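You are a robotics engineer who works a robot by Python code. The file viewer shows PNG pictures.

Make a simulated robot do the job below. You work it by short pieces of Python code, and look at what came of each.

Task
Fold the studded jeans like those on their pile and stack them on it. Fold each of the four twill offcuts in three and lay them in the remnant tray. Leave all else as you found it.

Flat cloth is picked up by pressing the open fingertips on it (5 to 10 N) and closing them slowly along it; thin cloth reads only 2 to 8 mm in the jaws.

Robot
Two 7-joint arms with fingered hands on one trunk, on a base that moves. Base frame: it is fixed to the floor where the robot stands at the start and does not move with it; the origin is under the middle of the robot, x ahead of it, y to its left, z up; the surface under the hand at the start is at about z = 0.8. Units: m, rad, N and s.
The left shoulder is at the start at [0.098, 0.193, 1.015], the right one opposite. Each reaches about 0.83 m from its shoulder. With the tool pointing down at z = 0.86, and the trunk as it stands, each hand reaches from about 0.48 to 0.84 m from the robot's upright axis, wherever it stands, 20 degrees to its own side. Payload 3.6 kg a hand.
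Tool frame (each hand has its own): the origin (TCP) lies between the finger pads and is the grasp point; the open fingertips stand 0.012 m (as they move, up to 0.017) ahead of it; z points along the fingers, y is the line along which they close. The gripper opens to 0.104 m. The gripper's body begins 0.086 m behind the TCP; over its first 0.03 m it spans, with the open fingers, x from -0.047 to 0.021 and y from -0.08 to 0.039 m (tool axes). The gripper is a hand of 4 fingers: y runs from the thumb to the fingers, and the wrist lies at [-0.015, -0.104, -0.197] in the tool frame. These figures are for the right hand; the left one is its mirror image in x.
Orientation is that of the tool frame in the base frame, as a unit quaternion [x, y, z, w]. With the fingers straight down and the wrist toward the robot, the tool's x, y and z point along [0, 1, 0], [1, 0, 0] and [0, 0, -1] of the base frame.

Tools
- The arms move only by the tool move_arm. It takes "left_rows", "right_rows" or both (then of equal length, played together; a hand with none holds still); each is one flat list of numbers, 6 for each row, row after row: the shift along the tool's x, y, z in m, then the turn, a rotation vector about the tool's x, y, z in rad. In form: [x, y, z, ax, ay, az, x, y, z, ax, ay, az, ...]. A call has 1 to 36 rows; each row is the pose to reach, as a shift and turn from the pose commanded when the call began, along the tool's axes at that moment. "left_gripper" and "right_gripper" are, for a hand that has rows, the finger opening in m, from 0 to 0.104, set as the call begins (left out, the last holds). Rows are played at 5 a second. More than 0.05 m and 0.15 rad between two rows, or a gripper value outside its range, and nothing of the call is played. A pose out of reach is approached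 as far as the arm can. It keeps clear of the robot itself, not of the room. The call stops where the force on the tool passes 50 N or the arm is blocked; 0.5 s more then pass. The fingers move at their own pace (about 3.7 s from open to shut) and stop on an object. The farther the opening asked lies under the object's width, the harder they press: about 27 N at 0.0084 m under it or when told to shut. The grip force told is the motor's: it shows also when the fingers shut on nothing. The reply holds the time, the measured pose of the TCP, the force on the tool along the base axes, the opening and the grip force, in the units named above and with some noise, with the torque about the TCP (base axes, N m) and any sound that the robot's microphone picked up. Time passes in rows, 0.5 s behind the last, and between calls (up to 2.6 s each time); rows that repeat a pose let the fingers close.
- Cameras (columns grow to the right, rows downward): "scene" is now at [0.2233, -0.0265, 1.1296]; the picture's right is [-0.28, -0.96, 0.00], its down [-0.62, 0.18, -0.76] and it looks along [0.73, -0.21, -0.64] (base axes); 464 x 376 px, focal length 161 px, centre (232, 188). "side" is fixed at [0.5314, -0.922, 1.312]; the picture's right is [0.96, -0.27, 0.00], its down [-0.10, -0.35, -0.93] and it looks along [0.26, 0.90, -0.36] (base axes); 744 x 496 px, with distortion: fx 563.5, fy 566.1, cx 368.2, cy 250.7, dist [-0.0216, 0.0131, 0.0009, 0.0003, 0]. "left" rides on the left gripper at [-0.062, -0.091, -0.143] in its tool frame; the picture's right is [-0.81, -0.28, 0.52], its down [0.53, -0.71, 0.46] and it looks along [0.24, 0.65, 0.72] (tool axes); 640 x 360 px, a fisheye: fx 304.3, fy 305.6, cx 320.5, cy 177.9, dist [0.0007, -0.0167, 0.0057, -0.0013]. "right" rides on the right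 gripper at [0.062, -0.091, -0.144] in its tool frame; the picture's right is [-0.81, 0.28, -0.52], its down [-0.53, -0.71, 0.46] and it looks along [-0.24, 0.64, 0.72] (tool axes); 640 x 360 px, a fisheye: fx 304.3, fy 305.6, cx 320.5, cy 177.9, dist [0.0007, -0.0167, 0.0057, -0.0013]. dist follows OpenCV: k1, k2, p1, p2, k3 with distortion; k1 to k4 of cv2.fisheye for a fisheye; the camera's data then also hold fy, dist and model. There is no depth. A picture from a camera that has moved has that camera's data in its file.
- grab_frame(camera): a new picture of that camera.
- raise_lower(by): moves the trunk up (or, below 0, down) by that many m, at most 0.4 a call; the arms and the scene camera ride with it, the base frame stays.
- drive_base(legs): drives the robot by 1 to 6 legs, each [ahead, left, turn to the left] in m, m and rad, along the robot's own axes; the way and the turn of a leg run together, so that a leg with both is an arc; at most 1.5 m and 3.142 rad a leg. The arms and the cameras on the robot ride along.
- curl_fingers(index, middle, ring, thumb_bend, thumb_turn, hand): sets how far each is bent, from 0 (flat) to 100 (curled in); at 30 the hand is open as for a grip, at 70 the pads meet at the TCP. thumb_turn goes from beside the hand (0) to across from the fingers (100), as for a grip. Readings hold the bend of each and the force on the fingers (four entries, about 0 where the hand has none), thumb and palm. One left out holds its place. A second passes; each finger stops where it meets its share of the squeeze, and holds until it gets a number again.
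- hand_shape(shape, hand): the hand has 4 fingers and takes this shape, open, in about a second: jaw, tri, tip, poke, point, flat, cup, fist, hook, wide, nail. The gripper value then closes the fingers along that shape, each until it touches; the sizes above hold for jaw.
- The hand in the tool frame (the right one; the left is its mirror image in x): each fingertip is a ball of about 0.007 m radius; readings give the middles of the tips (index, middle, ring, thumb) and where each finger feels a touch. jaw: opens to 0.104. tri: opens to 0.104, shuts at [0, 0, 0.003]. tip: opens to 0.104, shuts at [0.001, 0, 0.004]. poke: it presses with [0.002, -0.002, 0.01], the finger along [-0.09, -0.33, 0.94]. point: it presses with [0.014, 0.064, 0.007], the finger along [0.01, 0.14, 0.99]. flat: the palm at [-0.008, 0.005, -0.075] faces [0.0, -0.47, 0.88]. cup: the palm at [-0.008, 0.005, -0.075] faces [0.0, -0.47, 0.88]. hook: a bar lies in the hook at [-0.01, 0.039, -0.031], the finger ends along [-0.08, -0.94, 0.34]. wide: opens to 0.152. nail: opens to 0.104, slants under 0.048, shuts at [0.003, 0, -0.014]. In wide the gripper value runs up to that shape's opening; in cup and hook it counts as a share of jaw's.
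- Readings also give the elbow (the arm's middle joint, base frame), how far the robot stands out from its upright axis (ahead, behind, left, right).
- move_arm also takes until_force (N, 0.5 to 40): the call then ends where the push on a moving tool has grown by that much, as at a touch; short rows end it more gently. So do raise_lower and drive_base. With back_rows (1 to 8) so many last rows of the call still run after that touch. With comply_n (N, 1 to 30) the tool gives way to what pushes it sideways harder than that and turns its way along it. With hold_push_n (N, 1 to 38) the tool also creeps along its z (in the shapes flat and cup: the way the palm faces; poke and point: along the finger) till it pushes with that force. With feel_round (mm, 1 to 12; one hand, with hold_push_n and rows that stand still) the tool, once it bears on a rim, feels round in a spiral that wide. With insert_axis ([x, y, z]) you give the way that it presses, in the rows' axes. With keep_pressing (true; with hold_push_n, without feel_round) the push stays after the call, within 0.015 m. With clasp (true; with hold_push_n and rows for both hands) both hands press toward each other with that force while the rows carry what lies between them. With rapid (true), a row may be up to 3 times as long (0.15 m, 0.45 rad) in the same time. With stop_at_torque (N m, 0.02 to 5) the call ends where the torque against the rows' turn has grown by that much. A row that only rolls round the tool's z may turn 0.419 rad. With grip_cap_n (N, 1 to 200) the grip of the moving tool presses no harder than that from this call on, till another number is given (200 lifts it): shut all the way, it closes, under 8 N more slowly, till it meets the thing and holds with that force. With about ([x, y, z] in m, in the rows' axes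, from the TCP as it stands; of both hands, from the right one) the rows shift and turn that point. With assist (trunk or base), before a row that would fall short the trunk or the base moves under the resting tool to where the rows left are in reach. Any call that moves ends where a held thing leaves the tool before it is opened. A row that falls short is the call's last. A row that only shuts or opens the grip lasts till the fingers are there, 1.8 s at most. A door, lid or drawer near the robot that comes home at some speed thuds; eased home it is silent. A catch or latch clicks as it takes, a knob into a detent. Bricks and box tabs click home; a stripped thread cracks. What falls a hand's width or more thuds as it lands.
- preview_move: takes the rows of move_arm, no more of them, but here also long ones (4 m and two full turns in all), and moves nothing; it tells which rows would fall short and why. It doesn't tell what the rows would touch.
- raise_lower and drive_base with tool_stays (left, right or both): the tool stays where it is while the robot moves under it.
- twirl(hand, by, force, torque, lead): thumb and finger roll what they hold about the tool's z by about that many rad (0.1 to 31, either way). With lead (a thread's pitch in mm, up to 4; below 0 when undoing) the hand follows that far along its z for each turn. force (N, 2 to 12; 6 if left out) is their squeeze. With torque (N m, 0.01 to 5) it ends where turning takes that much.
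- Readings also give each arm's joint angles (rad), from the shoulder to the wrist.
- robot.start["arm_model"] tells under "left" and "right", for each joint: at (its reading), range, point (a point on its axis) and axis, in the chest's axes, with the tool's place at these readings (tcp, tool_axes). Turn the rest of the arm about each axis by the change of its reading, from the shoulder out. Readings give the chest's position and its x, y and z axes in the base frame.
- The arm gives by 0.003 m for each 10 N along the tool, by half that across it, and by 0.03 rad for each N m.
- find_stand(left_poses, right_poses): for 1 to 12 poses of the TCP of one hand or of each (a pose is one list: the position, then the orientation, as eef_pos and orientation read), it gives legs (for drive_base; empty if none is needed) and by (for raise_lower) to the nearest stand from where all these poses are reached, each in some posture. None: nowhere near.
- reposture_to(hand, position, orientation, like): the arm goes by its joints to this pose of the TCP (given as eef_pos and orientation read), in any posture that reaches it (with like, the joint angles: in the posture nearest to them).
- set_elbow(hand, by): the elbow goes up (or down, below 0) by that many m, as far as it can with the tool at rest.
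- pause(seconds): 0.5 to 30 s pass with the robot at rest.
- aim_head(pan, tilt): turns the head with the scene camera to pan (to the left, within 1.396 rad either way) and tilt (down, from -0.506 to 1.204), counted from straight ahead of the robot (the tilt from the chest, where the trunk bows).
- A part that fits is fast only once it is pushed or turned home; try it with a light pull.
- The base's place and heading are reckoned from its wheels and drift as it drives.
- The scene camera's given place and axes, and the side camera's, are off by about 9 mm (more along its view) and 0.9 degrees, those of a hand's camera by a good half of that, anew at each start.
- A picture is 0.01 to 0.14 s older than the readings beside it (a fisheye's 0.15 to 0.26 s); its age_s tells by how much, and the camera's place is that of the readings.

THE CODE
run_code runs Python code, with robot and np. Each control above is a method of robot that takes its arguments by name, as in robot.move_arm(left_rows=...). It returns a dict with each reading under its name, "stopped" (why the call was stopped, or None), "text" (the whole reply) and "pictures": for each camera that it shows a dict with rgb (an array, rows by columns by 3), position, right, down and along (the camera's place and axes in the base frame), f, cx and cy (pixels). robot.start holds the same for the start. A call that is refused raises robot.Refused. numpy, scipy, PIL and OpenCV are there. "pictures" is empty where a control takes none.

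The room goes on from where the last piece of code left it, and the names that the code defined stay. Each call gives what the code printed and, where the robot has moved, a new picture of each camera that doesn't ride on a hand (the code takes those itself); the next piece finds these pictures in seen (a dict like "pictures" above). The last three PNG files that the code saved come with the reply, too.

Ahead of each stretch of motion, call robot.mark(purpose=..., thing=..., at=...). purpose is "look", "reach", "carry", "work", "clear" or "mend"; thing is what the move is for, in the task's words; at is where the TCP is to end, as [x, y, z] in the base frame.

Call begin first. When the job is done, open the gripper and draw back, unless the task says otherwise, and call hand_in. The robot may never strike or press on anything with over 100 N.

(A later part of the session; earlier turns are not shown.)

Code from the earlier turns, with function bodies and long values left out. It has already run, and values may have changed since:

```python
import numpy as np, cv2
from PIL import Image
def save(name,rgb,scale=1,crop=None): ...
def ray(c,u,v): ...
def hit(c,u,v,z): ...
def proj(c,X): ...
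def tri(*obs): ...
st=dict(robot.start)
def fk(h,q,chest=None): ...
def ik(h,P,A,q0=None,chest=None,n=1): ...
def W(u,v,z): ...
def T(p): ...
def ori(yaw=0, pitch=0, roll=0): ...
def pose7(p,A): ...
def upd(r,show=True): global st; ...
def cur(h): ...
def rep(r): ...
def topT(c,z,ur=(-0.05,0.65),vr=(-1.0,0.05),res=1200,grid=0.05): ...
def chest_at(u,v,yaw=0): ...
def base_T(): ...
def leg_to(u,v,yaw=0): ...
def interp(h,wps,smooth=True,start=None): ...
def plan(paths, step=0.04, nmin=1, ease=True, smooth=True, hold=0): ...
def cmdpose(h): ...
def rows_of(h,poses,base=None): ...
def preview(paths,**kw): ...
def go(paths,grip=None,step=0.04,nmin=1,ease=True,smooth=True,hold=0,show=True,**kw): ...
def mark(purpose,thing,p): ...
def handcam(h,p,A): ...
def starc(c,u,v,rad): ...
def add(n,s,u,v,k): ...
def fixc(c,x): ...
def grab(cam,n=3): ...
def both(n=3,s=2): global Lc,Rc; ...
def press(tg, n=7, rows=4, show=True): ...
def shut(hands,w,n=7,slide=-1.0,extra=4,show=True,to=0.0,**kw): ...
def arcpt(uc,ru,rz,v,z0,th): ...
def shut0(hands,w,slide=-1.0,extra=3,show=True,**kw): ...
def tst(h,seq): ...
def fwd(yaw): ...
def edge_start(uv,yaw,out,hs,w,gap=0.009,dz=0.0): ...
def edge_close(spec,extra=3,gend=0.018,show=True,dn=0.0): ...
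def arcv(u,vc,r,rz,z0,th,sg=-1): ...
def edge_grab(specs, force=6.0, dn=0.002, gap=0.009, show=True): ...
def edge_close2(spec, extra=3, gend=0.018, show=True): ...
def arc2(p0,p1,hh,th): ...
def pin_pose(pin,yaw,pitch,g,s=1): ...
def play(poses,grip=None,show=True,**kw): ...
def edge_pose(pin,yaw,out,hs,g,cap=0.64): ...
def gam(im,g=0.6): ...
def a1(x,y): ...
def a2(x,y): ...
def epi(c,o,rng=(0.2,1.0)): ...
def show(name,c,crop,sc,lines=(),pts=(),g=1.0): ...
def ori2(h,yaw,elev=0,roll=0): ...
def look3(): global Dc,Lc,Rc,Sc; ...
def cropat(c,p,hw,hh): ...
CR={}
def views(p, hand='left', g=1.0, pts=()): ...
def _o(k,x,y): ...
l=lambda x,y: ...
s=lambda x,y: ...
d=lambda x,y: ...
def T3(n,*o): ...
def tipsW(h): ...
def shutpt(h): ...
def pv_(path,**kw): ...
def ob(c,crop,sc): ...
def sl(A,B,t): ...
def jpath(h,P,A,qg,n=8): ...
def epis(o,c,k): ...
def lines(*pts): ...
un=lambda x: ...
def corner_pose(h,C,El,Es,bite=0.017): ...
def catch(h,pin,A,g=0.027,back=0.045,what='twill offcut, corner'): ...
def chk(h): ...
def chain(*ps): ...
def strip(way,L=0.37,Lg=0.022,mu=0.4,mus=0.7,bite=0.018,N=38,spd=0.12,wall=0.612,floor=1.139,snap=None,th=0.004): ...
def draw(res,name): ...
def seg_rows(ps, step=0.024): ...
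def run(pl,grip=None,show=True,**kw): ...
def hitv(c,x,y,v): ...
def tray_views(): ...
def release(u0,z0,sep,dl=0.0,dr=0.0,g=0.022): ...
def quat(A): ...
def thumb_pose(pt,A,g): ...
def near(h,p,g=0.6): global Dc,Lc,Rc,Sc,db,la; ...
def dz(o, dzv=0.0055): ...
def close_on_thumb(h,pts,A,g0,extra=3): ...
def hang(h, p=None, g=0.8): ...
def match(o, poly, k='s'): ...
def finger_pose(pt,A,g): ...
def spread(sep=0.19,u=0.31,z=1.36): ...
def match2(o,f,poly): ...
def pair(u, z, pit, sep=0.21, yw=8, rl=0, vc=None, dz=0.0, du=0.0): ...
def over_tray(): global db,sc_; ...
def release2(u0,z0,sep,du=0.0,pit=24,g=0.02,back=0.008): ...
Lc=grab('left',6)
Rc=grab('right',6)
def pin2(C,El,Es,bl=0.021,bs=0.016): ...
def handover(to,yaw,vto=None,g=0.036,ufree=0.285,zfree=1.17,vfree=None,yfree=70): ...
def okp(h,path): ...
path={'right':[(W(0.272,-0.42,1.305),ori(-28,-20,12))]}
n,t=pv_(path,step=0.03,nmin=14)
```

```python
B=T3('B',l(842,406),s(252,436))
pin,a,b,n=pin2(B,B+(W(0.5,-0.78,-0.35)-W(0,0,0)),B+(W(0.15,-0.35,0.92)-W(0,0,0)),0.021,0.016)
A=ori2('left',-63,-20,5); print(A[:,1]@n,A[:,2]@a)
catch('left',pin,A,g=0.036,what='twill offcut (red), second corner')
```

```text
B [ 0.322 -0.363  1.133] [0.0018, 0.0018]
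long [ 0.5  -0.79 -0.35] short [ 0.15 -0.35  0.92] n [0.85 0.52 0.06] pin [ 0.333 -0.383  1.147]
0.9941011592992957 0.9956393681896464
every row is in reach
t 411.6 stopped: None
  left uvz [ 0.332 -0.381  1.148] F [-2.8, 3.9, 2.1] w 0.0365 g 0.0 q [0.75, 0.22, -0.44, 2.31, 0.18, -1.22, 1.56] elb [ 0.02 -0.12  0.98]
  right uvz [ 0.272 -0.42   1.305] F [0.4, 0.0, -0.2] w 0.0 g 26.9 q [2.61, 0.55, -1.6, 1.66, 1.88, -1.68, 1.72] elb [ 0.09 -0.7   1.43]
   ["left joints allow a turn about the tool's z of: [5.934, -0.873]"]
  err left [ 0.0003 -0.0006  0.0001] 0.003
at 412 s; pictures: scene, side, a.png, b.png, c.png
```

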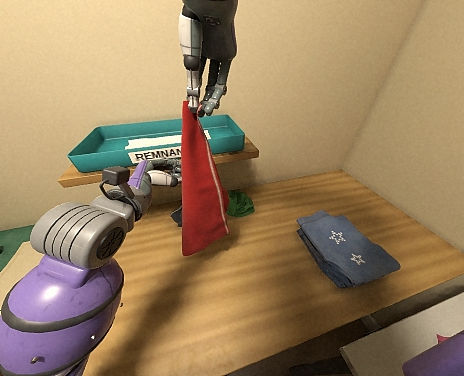

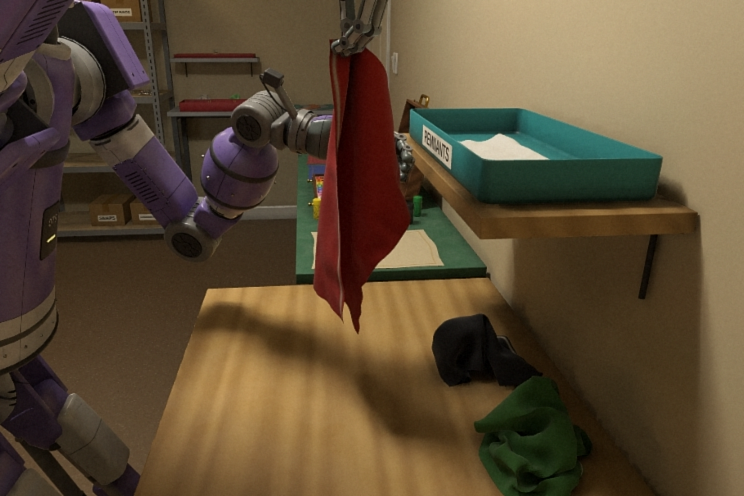

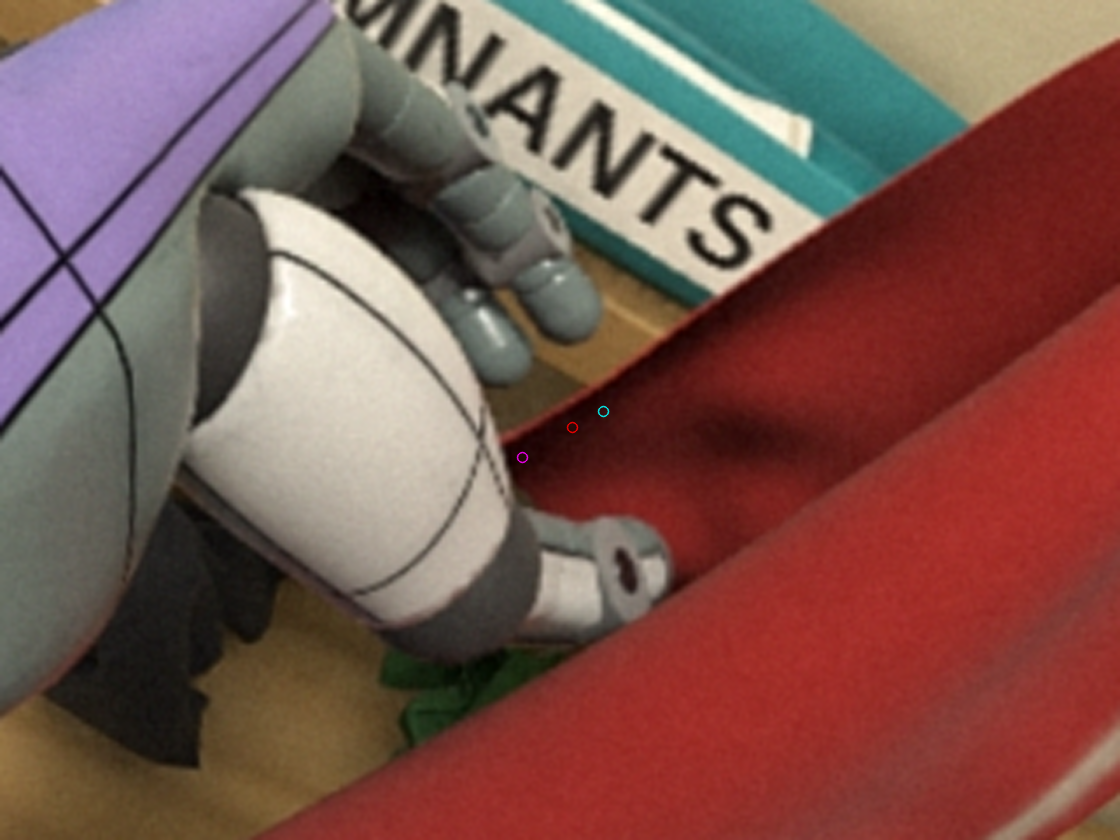

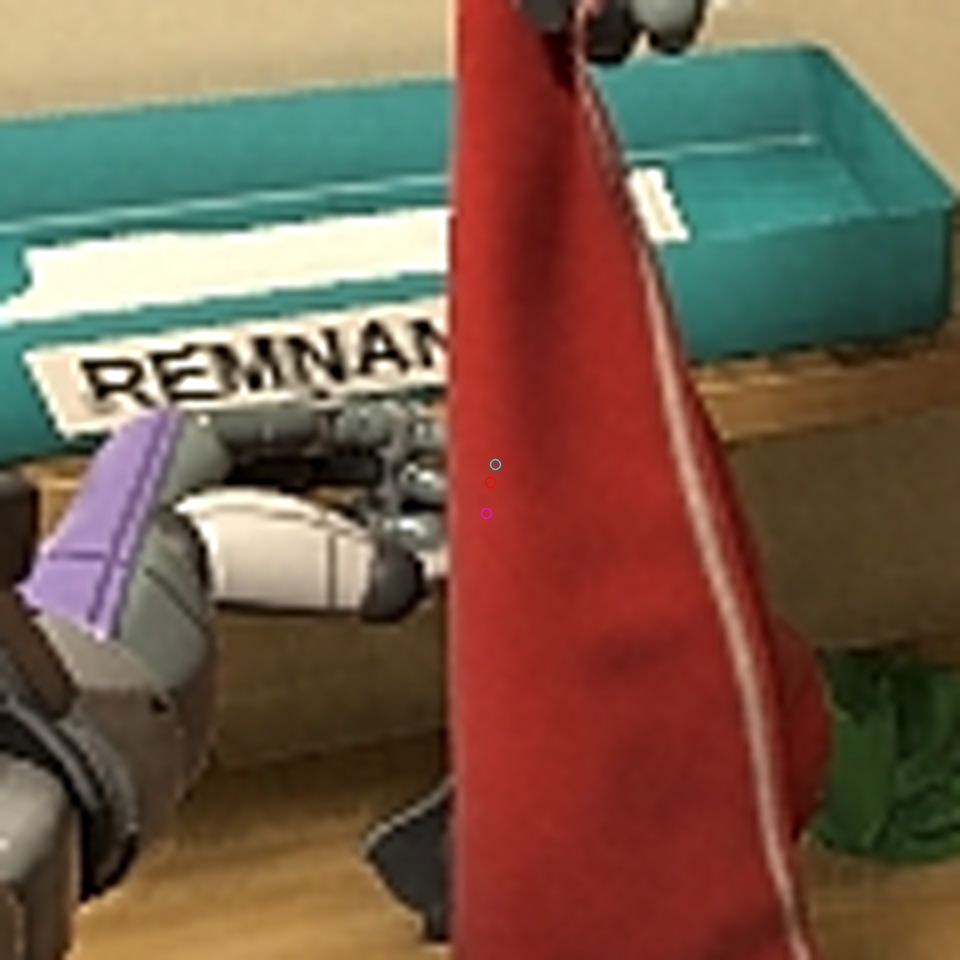

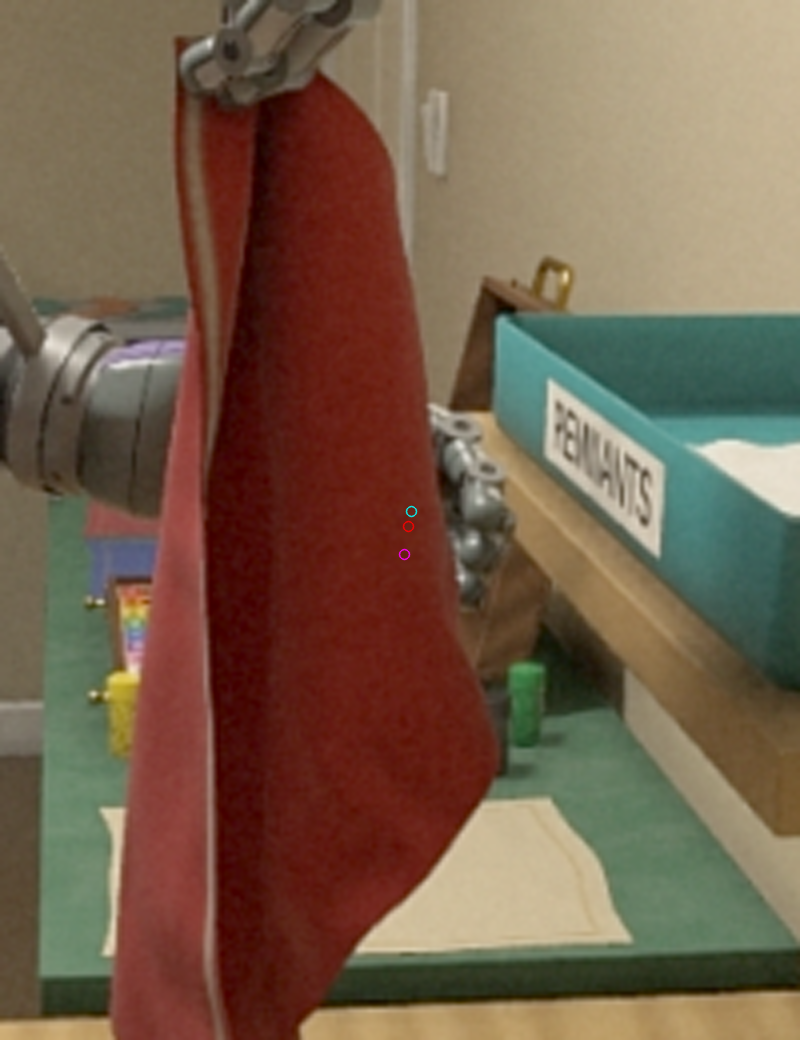

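```python
def cam_at(c,h,P,A):
    # the hand camera's data for another pose of that hand
    p0,A0_=cur(h); M=A@A0_.T; o=dict(c)
    o['position']=P+M@(np.array(c['position'])-p0)
    for k in('right','down','along'): o[k]=M@np.array(c[k])
    return o
def tool(h,X): p,A=cur(h); return (A.T@(X-p))
def on_y(h,o,y=0.0):
    p,A=cur(h); O,dd=ray(*o); O=A.T@(O-p); dd=A.T@dd; return (O+dd*(y-O[1])/dd[1]).round(4)
Lo=cam_at(Lc,'left',W(0.272,-0.25,1.10),ori2('left',-82,-15,5)); lo=ob(Lo,(0,0),2)
print(T3('check',lo(842,406),s(440,560)))
edge=[(400,500),(505,443),(600,385),(700,312),(850,210),(1000,115)]
for q in [(842,406),(862,397),(885,384),(930,341)]:
    X=match(lo(*q),edge,'l'); print('   tool',tool('left',X).round(4))
for y in(-0.01,-0.005,0,0.005): print(y,[on_y('left',l(*q),y).tolist() for q in [(505,443),(600,385),(523,505)]])
```

```text
check [ 0.323 -0.364  1.131] [0.0002, 0.0002]
[ 0.7597 -0.1792  1.1313]
[ 0.325 -0.367  1.13 ] 0.0 [434. 482.]
   tool [ 0.0223 -0.0027 -0.0085]
[ 0.322 -0.368  1.14 ] 0.0 [469. 462.]
   tool [ 0.0127 -0.0052 -0.0121]
[ 0.32  -0.371  1.152] 0.0 [521. 433.]
   tool [ 0.0009 -0.0069 -0.0148]
[ 0.327 -0.383  1.18 ] 0.0 [690. 319.]
   tool [-0.0299 -0.0027 -0.0113]
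-0.01 [[0.0017, -0.01, -0.0194], [-0.0159, -0.01, -0.02], [0.0118, -0.01, 0.0002]]
-0.005 [[0.0058, -0.005, -0.0116], [-0.013, -0.005, -0.0121], [0.0165, -0.005, 0.0093]]
0 [[0.0098, 0.0, -0.0037], [-0.01, 0.0, -0.0043], [0.0212, 0.0, 0.0184]]
0.005 [[0.0138, 0.005, 0.0042], [-0.0071, 0.005, 0.0036], [0.0258, 0.005, 0.0275]]
at 412 s; pictures: none, as the robot has not moved
```

```python
p,A=cur('left')
mark('mend','twill offcut (red), second corner',p)
q=p+A@np.array([0.0,-0.003,0.003])
r=run({'left':[(q,A)]*6},grip={'left':0.0})
print(st['left_fingertips'])
chk('left')
```

```text
t 413.6 stopped: None
  left uvz [ 0.331 -0.384  1.147] F [-2.9, 3.6, 2.0] w 0.0 g 0.1 q [0.74, 0.22, -0.45, 2.31, 0.16, -1.22, 1.56] elb [ 0.02 -0.12  0.98]
  right uvz [ 0.272 -0.42   1.305] F [0.3, 0.1, -0.6] w 0.0 g 27.4 q [2.61, 0.55, -1.6, 1.66, 1.88, -1.68, 1.72] elb [ 0.09 -0.7   1.43]
   ['left_mean force: [-2.86, 3.73, 2.09]', 'right_mean force: [-0.05, 0.05, -0.45]', "left joints allow a turn about the tool's z of: [5.934, -0.873]"]
[[-0.0057, 0.0082, 0.004], [0.0108, 0.004, 0.0033], [0.0273, 0.0004, 0.0004], [0.0001, -0.009, 0.0027]]
at 414 s; pictures: scene, side, a.png, b.png, c.png
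```

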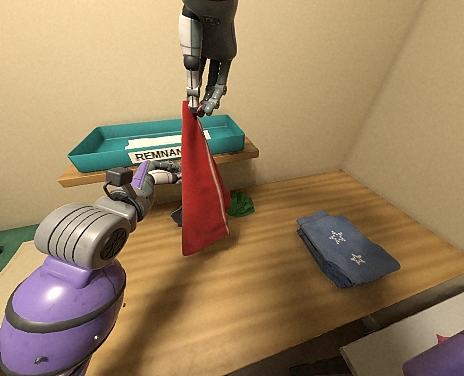

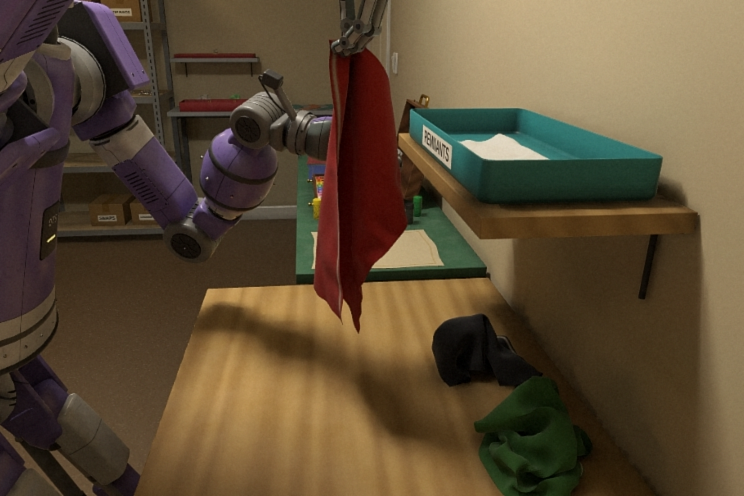

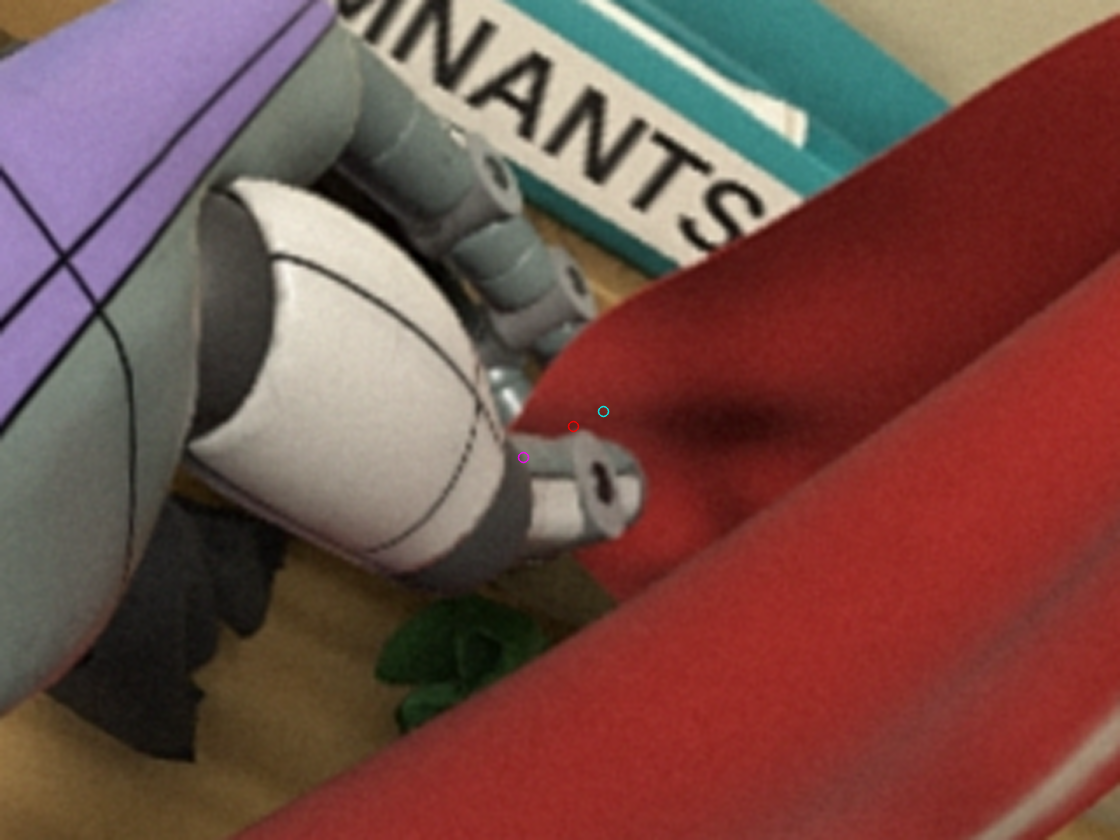

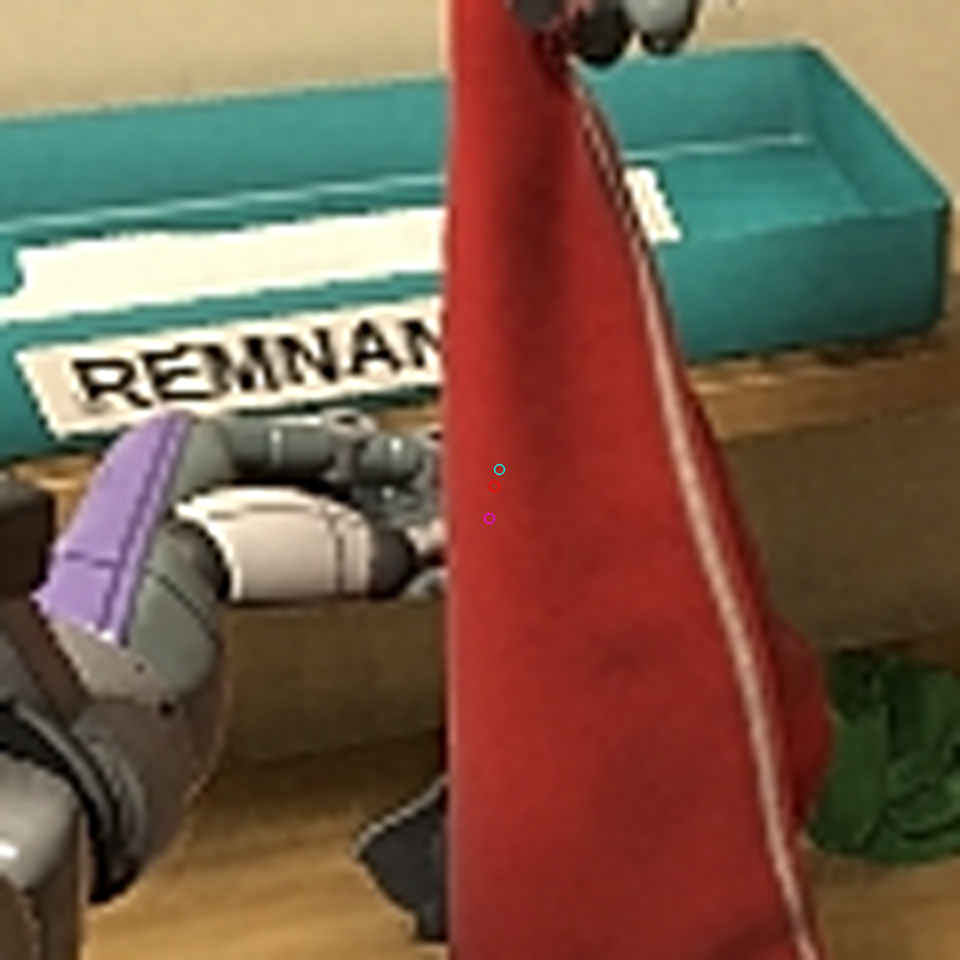

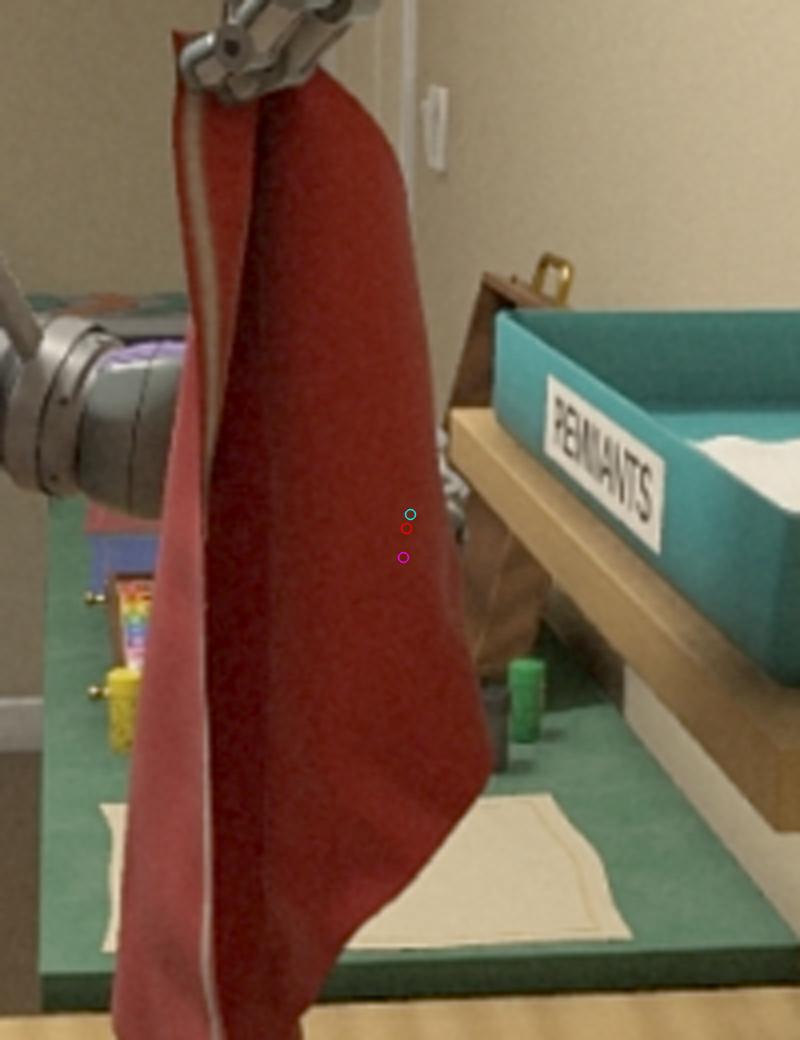

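```python
AL0=cur('left')[1]; AR0=cur('right')[1]; e=pair(0.31,1.36,35,0.19,14,12)
mid={'left':(W(0.322,-0.30,1.21),sl(AL0,e['left'][1],0.5)),'right':(W(0.295,-0.43,1.33),sl(AR0,e['right'][1],0.5))}
path=chain(mid,e); n,t=pv_(path,step=0.035); print(n,t)
pl=plan(path,step=0.035); print(np.round([np.linalg.norm(a[0]-b[0]) for a,b in zip(pl['left'],pl['right'])],3))
if 'every row' in t:
    mark('work','twill offcut (red), spread',e['right'][0]); go(path,step=0.035)
    look3(); save('a.png',gam(Lc['rgb'],0.8),2); save('b.png',gam(Rc['rgb'],0.8),2)
```

```text
12 every row is in reach
[0.174 0.175 0.176 0.177 0.178 0.179 0.18  0.18  0.181 0.184 0.189 0.192]
t 419.4 stopped: None
  left uvz [ 0.308 -0.244  1.363] F [-1.0, 2.1, 0.0] w 0.0 g 27.1 q [1.68, 0.68, -0.36, 2.14, 1.03, -1.63, 0.75] elb [0.12 0.01 1.22]
  right uvz [ 0.309 -0.436  1.363] F [0.4, 0.2, 0.3] w 0.0 g 26.8 q [2.54, 0.94, -1.5, 2.16, 1.17, -1.04, 1.25] elb [ 0.04 -0.8   1.37]
   ["left joints allow a turn about the tool's z of: [3.491, -2.269]", "right joints allow a turn about the tool's z of: [2.269, -3.665]"]
  err left [ 0.0001 -0.      0.0006] 0.007
  err right [ 0.0002 -0.0001  0.0003] 0.001
at 420 s; pictures: scene, side, a.png, b.png
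```

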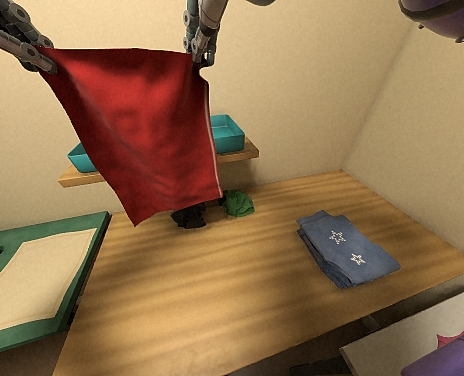

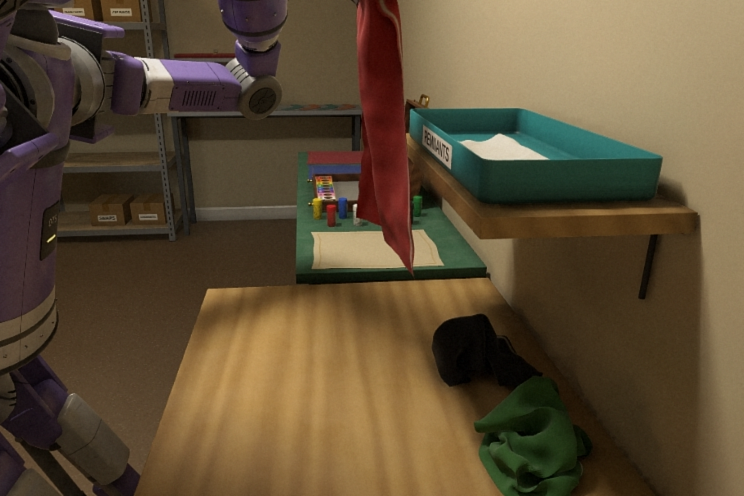

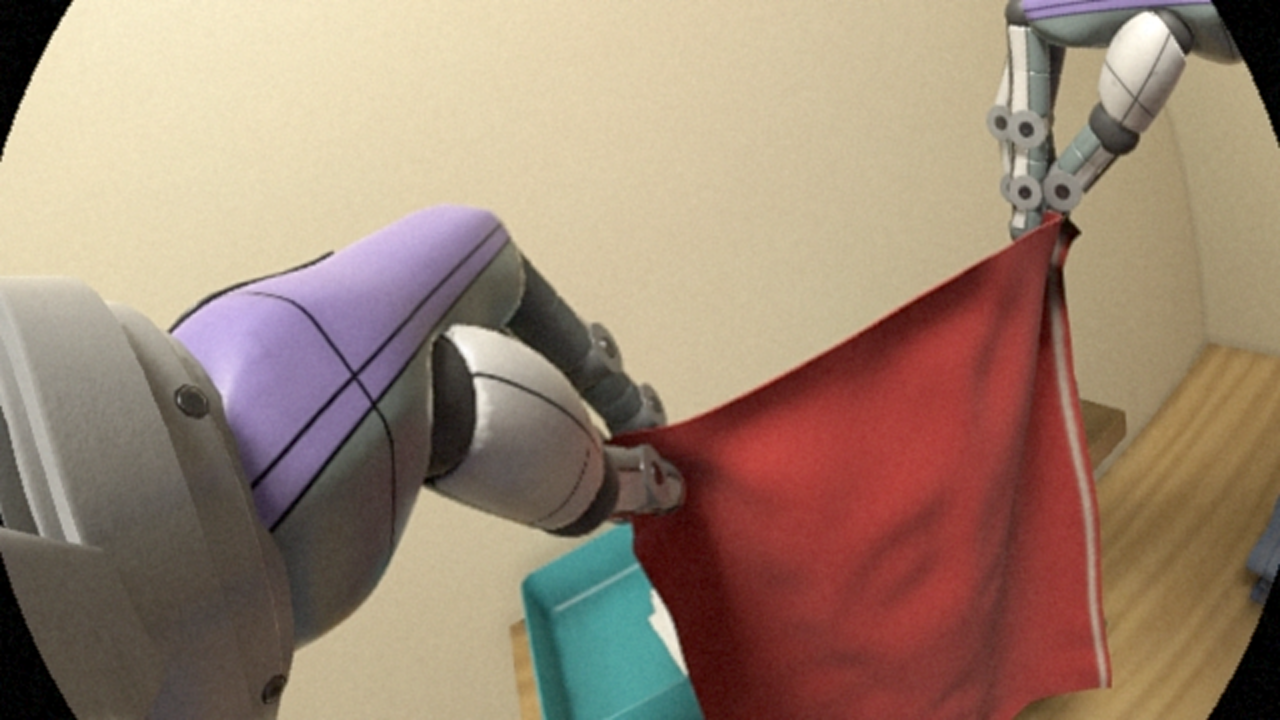

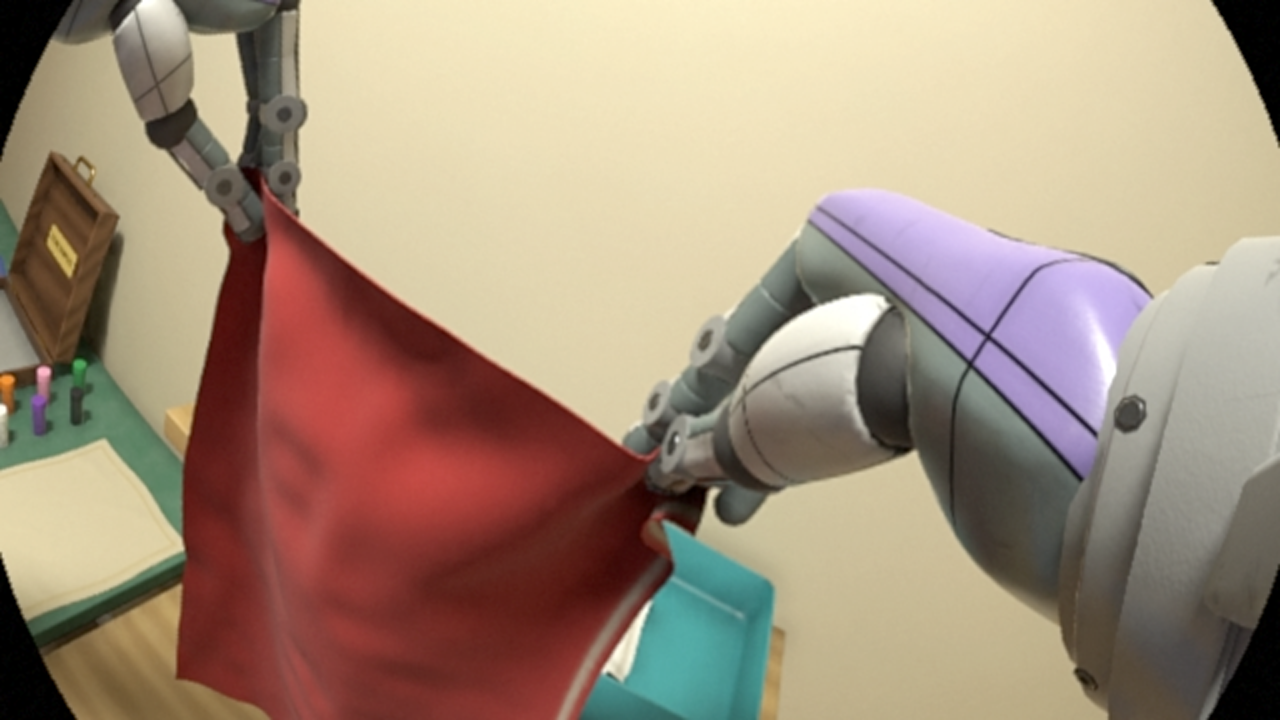

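```python
Lc=grab('left',3); Rc=grab('right',3); Sc=grab('scene',3); Dc=grab('side',2)
a1=cv2.resize(gam(Lc['rgb'],0.7)[70:170,480:580],None,fx=6,fy=6,interpolation=cv2.INTER_CUBIC)
a2=cv2.resize(gam(Rc['rgb'],0.6)[200:300,295:395],None,fx=6,fy=6,interpolation=cv2.INTER_CUBIC)
b1=cv2.resize(gam(Rc['rgb'],0.7)[60:160,80:180],None,fx=6,fy=6,interpolation=cv2.INTER_CUBIC)
b2=cv2.resize(gam(Lc['rgb'],0.6)[195:295,275:375],None,fx=6,fy=6,interpolation=cv2.INTER_CUBIC)
Image.fromarray(np.vstack([np.hstack([a1,a2]),np.hstack([b1,b2])])).save('a.png')
show('b.png',Sc,(0,0,260,240),5,g=0.7); sc_=ob(Sc,(0,0),5)
show('c.png',Dc,(300,0,500,300),4,g=0.6); db=ob(Dc,(300,0),4)
print(st['right_fingertips'],st['left_fingertips'])
```

```text
[[0.007, 0.0029, 0.0046], [-0.0127, 0.0041, 0.0056], [-0.0268, -0.0014, 0.0008], [-0.0015, 0.0016, 0.0027]] [[-0.0069, 0.0085, 0.005], [0.0104, -0.0033, 0.0026], [0.0269, -0.0004, -0.0003], [-0.0018, -0.0056, 0.0035]]
at 423 s; pictures: a.png, b.png, c.png
```

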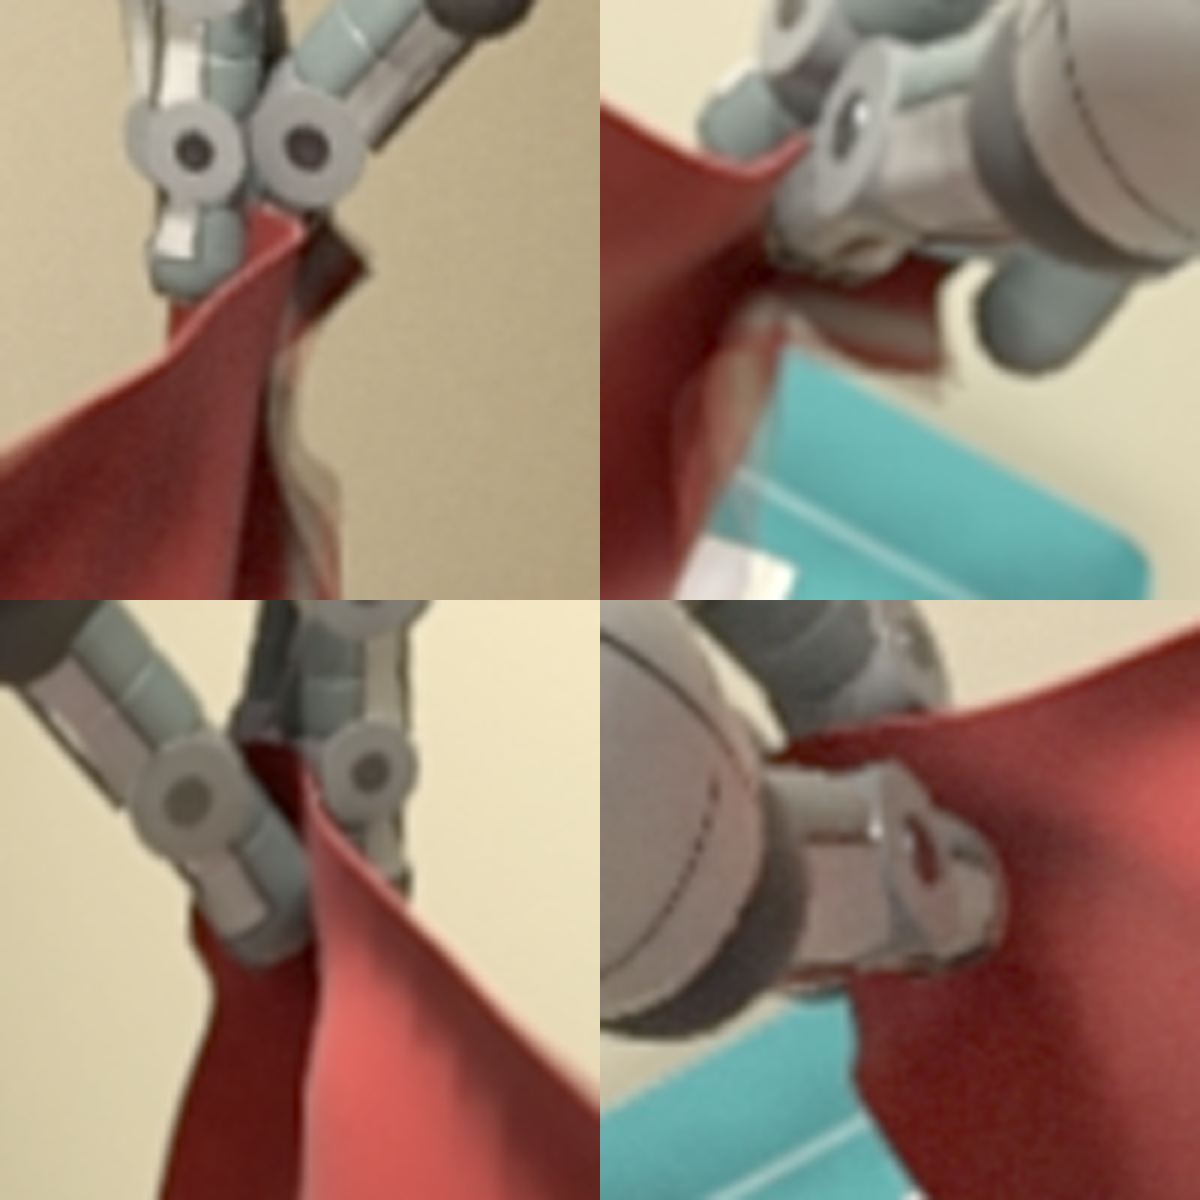

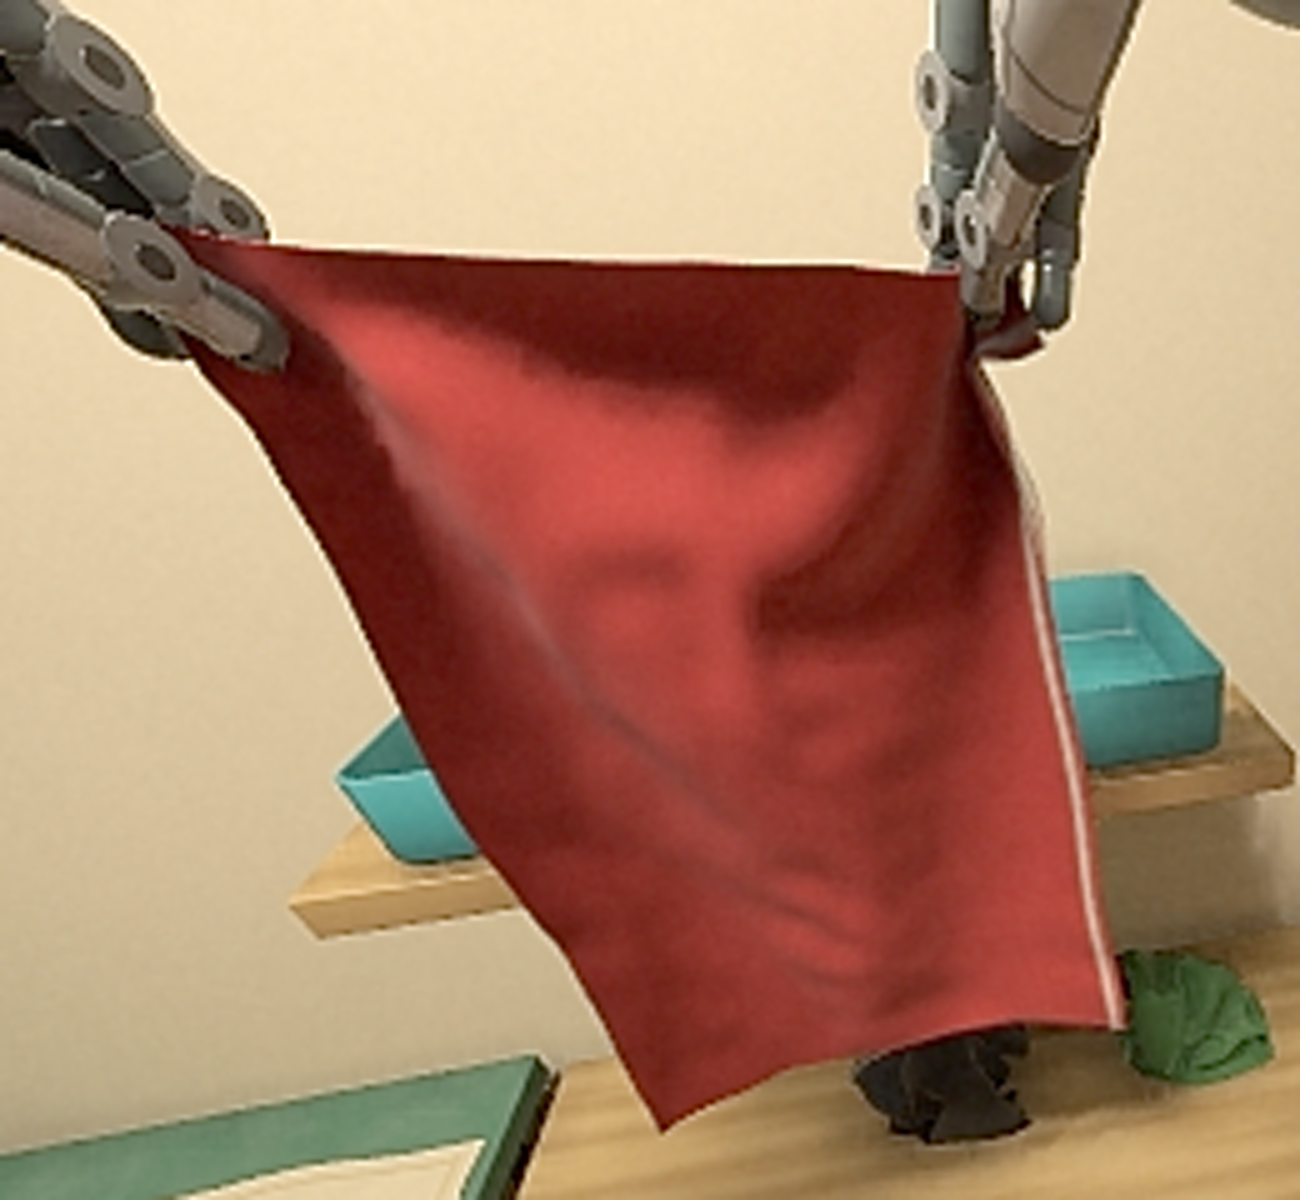

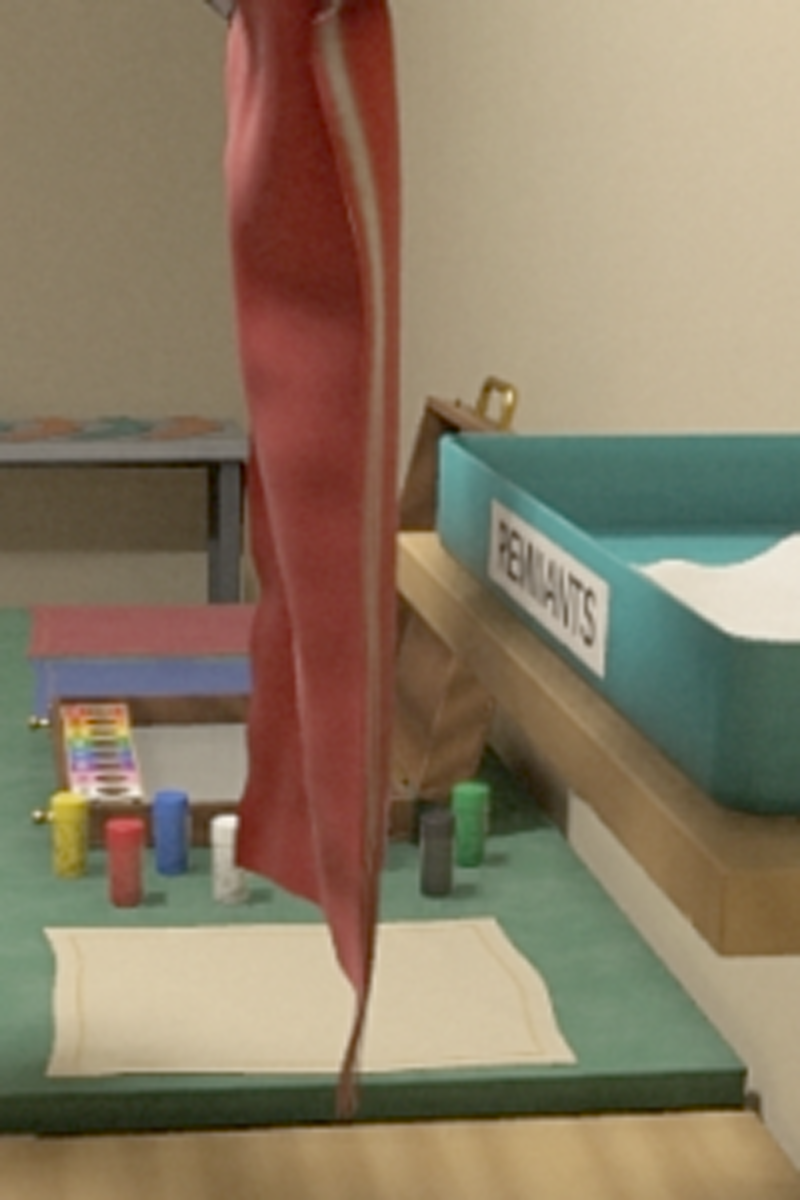

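```python
la=ob(Lc,(0,0),2); ra=ob(Rc,(0,0),2)
def matchg(o,f,poly):
    P=np.array(poly,float); best=None
    for i in range(len(P)-1):
        for t in np.linspace(0,1,60):
            q=P[i]*(1-t)+P[i+1]*t; X,e=tri(o,f(*q))
            if best is None or e[0]<best[1]: best=(X,e[0],q)
    print(T(best[0]).round(3),best[1],best[2].round()); return best[0]
def redtop(c,x0,x1,y0,y1):
    im=c['rgb'].astype(int); m=(im[...,0]>1.7*im[...,1])&(im[...,0]>40); out=[]
    for x in range(x0,x1,4):
        ys=np.nonzero(m[y0:y1,x])[0]
        if len(ys): out.append((x,y0+ys[0]-0.5))
    return out
pl_=redtop(Lc,335,520,90,240); ps_=redtop(Sc,40,190,30,80)
fl=lambda x,y:(Lc,x,y)
E=[matchg((Sc,*q),fl,pl_) for q in ps_[2::4]]
T3('bl',sc_(665,1132),db(238,868)); T3('br',sc_(1122,1028),db(348,1112),la(1110,686))
print(T(shutpt('left')).round(3),T(shutpt('right')).round(3))
```

```text
[ 0.304 -0.257  1.37 ] 0.0009 [335. 214.]
[ 0.305 -0.271  1.368] 0.0 [357. 206.]
[ 0.303 -0.289  1.366] 0.0 [385. 194.]
[ 0.3   -0.308  1.365] 0.0 [413. 181.]
[ 0.295 -0.327  1.365] 0.0 [442. 167.]
[ 0.294 -0.346  1.364] 0.0 [464. 155.]
[ 0.292 -0.366  1.364] 0.0 [485. 142.]
[ 0.29  -0.387  1.364] 0.0 [505. 130.]
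[ 0.3   -0.407  1.362] 0.0 [512. 120.]
bl [ 0.31  -0.219  1.017] [0.0009, 0.0009]
br [ 0.314 -0.464  1.01 ] [0.0064, 0.0081, 0.0133]
[ 0.31  -0.245  1.361] [ 0.31  -0.435  1.36 ]
at 423 s; pictures: none, as the robot has not moved
```

```python
SEP=0.201
path=chain(pair(0.325,1.47,43,0.196,11,7),pair(0.37,1.555,48,0.20,9,3),pair(0.47,1.56,48,SEP),pair(0.535,1.535,46,SEP))
n,t=pv_(path,step=0.03); print(n,t)
if 'every row' in t:
    mark('carry','twill offcut (red), over the tray',path['right'][-1][0]); go(path,step=0.03)
```

```text
14 every row is in reach
t 428.7 stopped: None
  left uvz [ 0.532 -0.238  1.538] F [-1.5, 2.2, 0.3] w 0.0 g 27.1 q [2.26, 0.23, -0.66, 0.86, 0.64, -1.12, 0.26] elb [ 0.15 -0.12  1.37]
  right uvz [ 0.532 -0.44   1.537] F [0.0, 0.4, 0.1] w 0.0 g 27.0 q [2.52, 0.25, -1.4, 0.81, 1.09, -0.91, 0.58] elb [ 0.13 -0.61  1.43]
   ["left joints allow a turn about the tool's z of: [0.524, -0.873]", "right joints allow a turn about the tool's z of: [0.698, -0.524]"]
  err left [-0.0005  0.0015  0.0004] 0.007
  err right [-0.0002  0.0004 -0.0007] 0.001
at 429 s; pictures: scene, side
```

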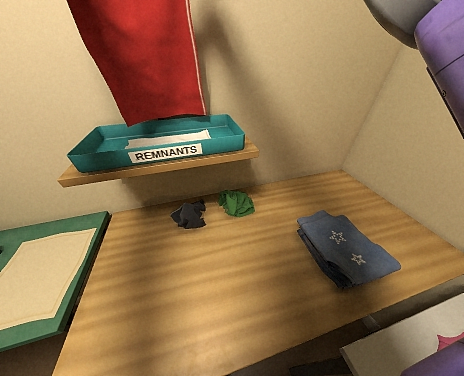

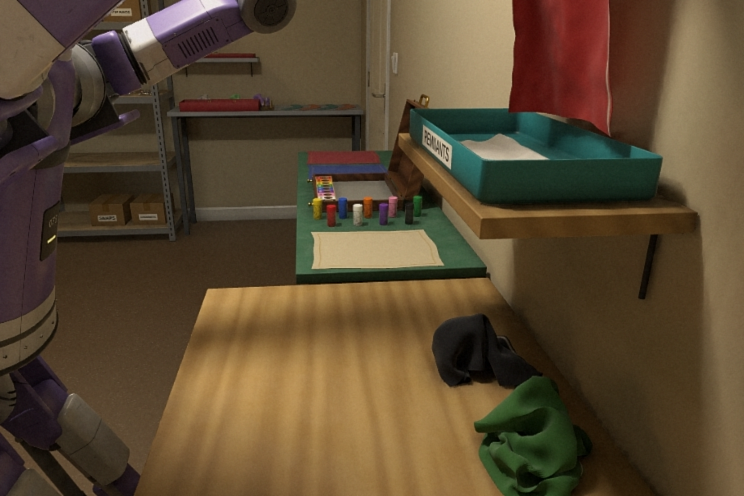

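```python
over_tray()
```

```text
[ 0.535 -0.238  1.535] [ 0.535 -0.44   1.534]
at 431 s; pictures: a.png, b.png, c.png
```

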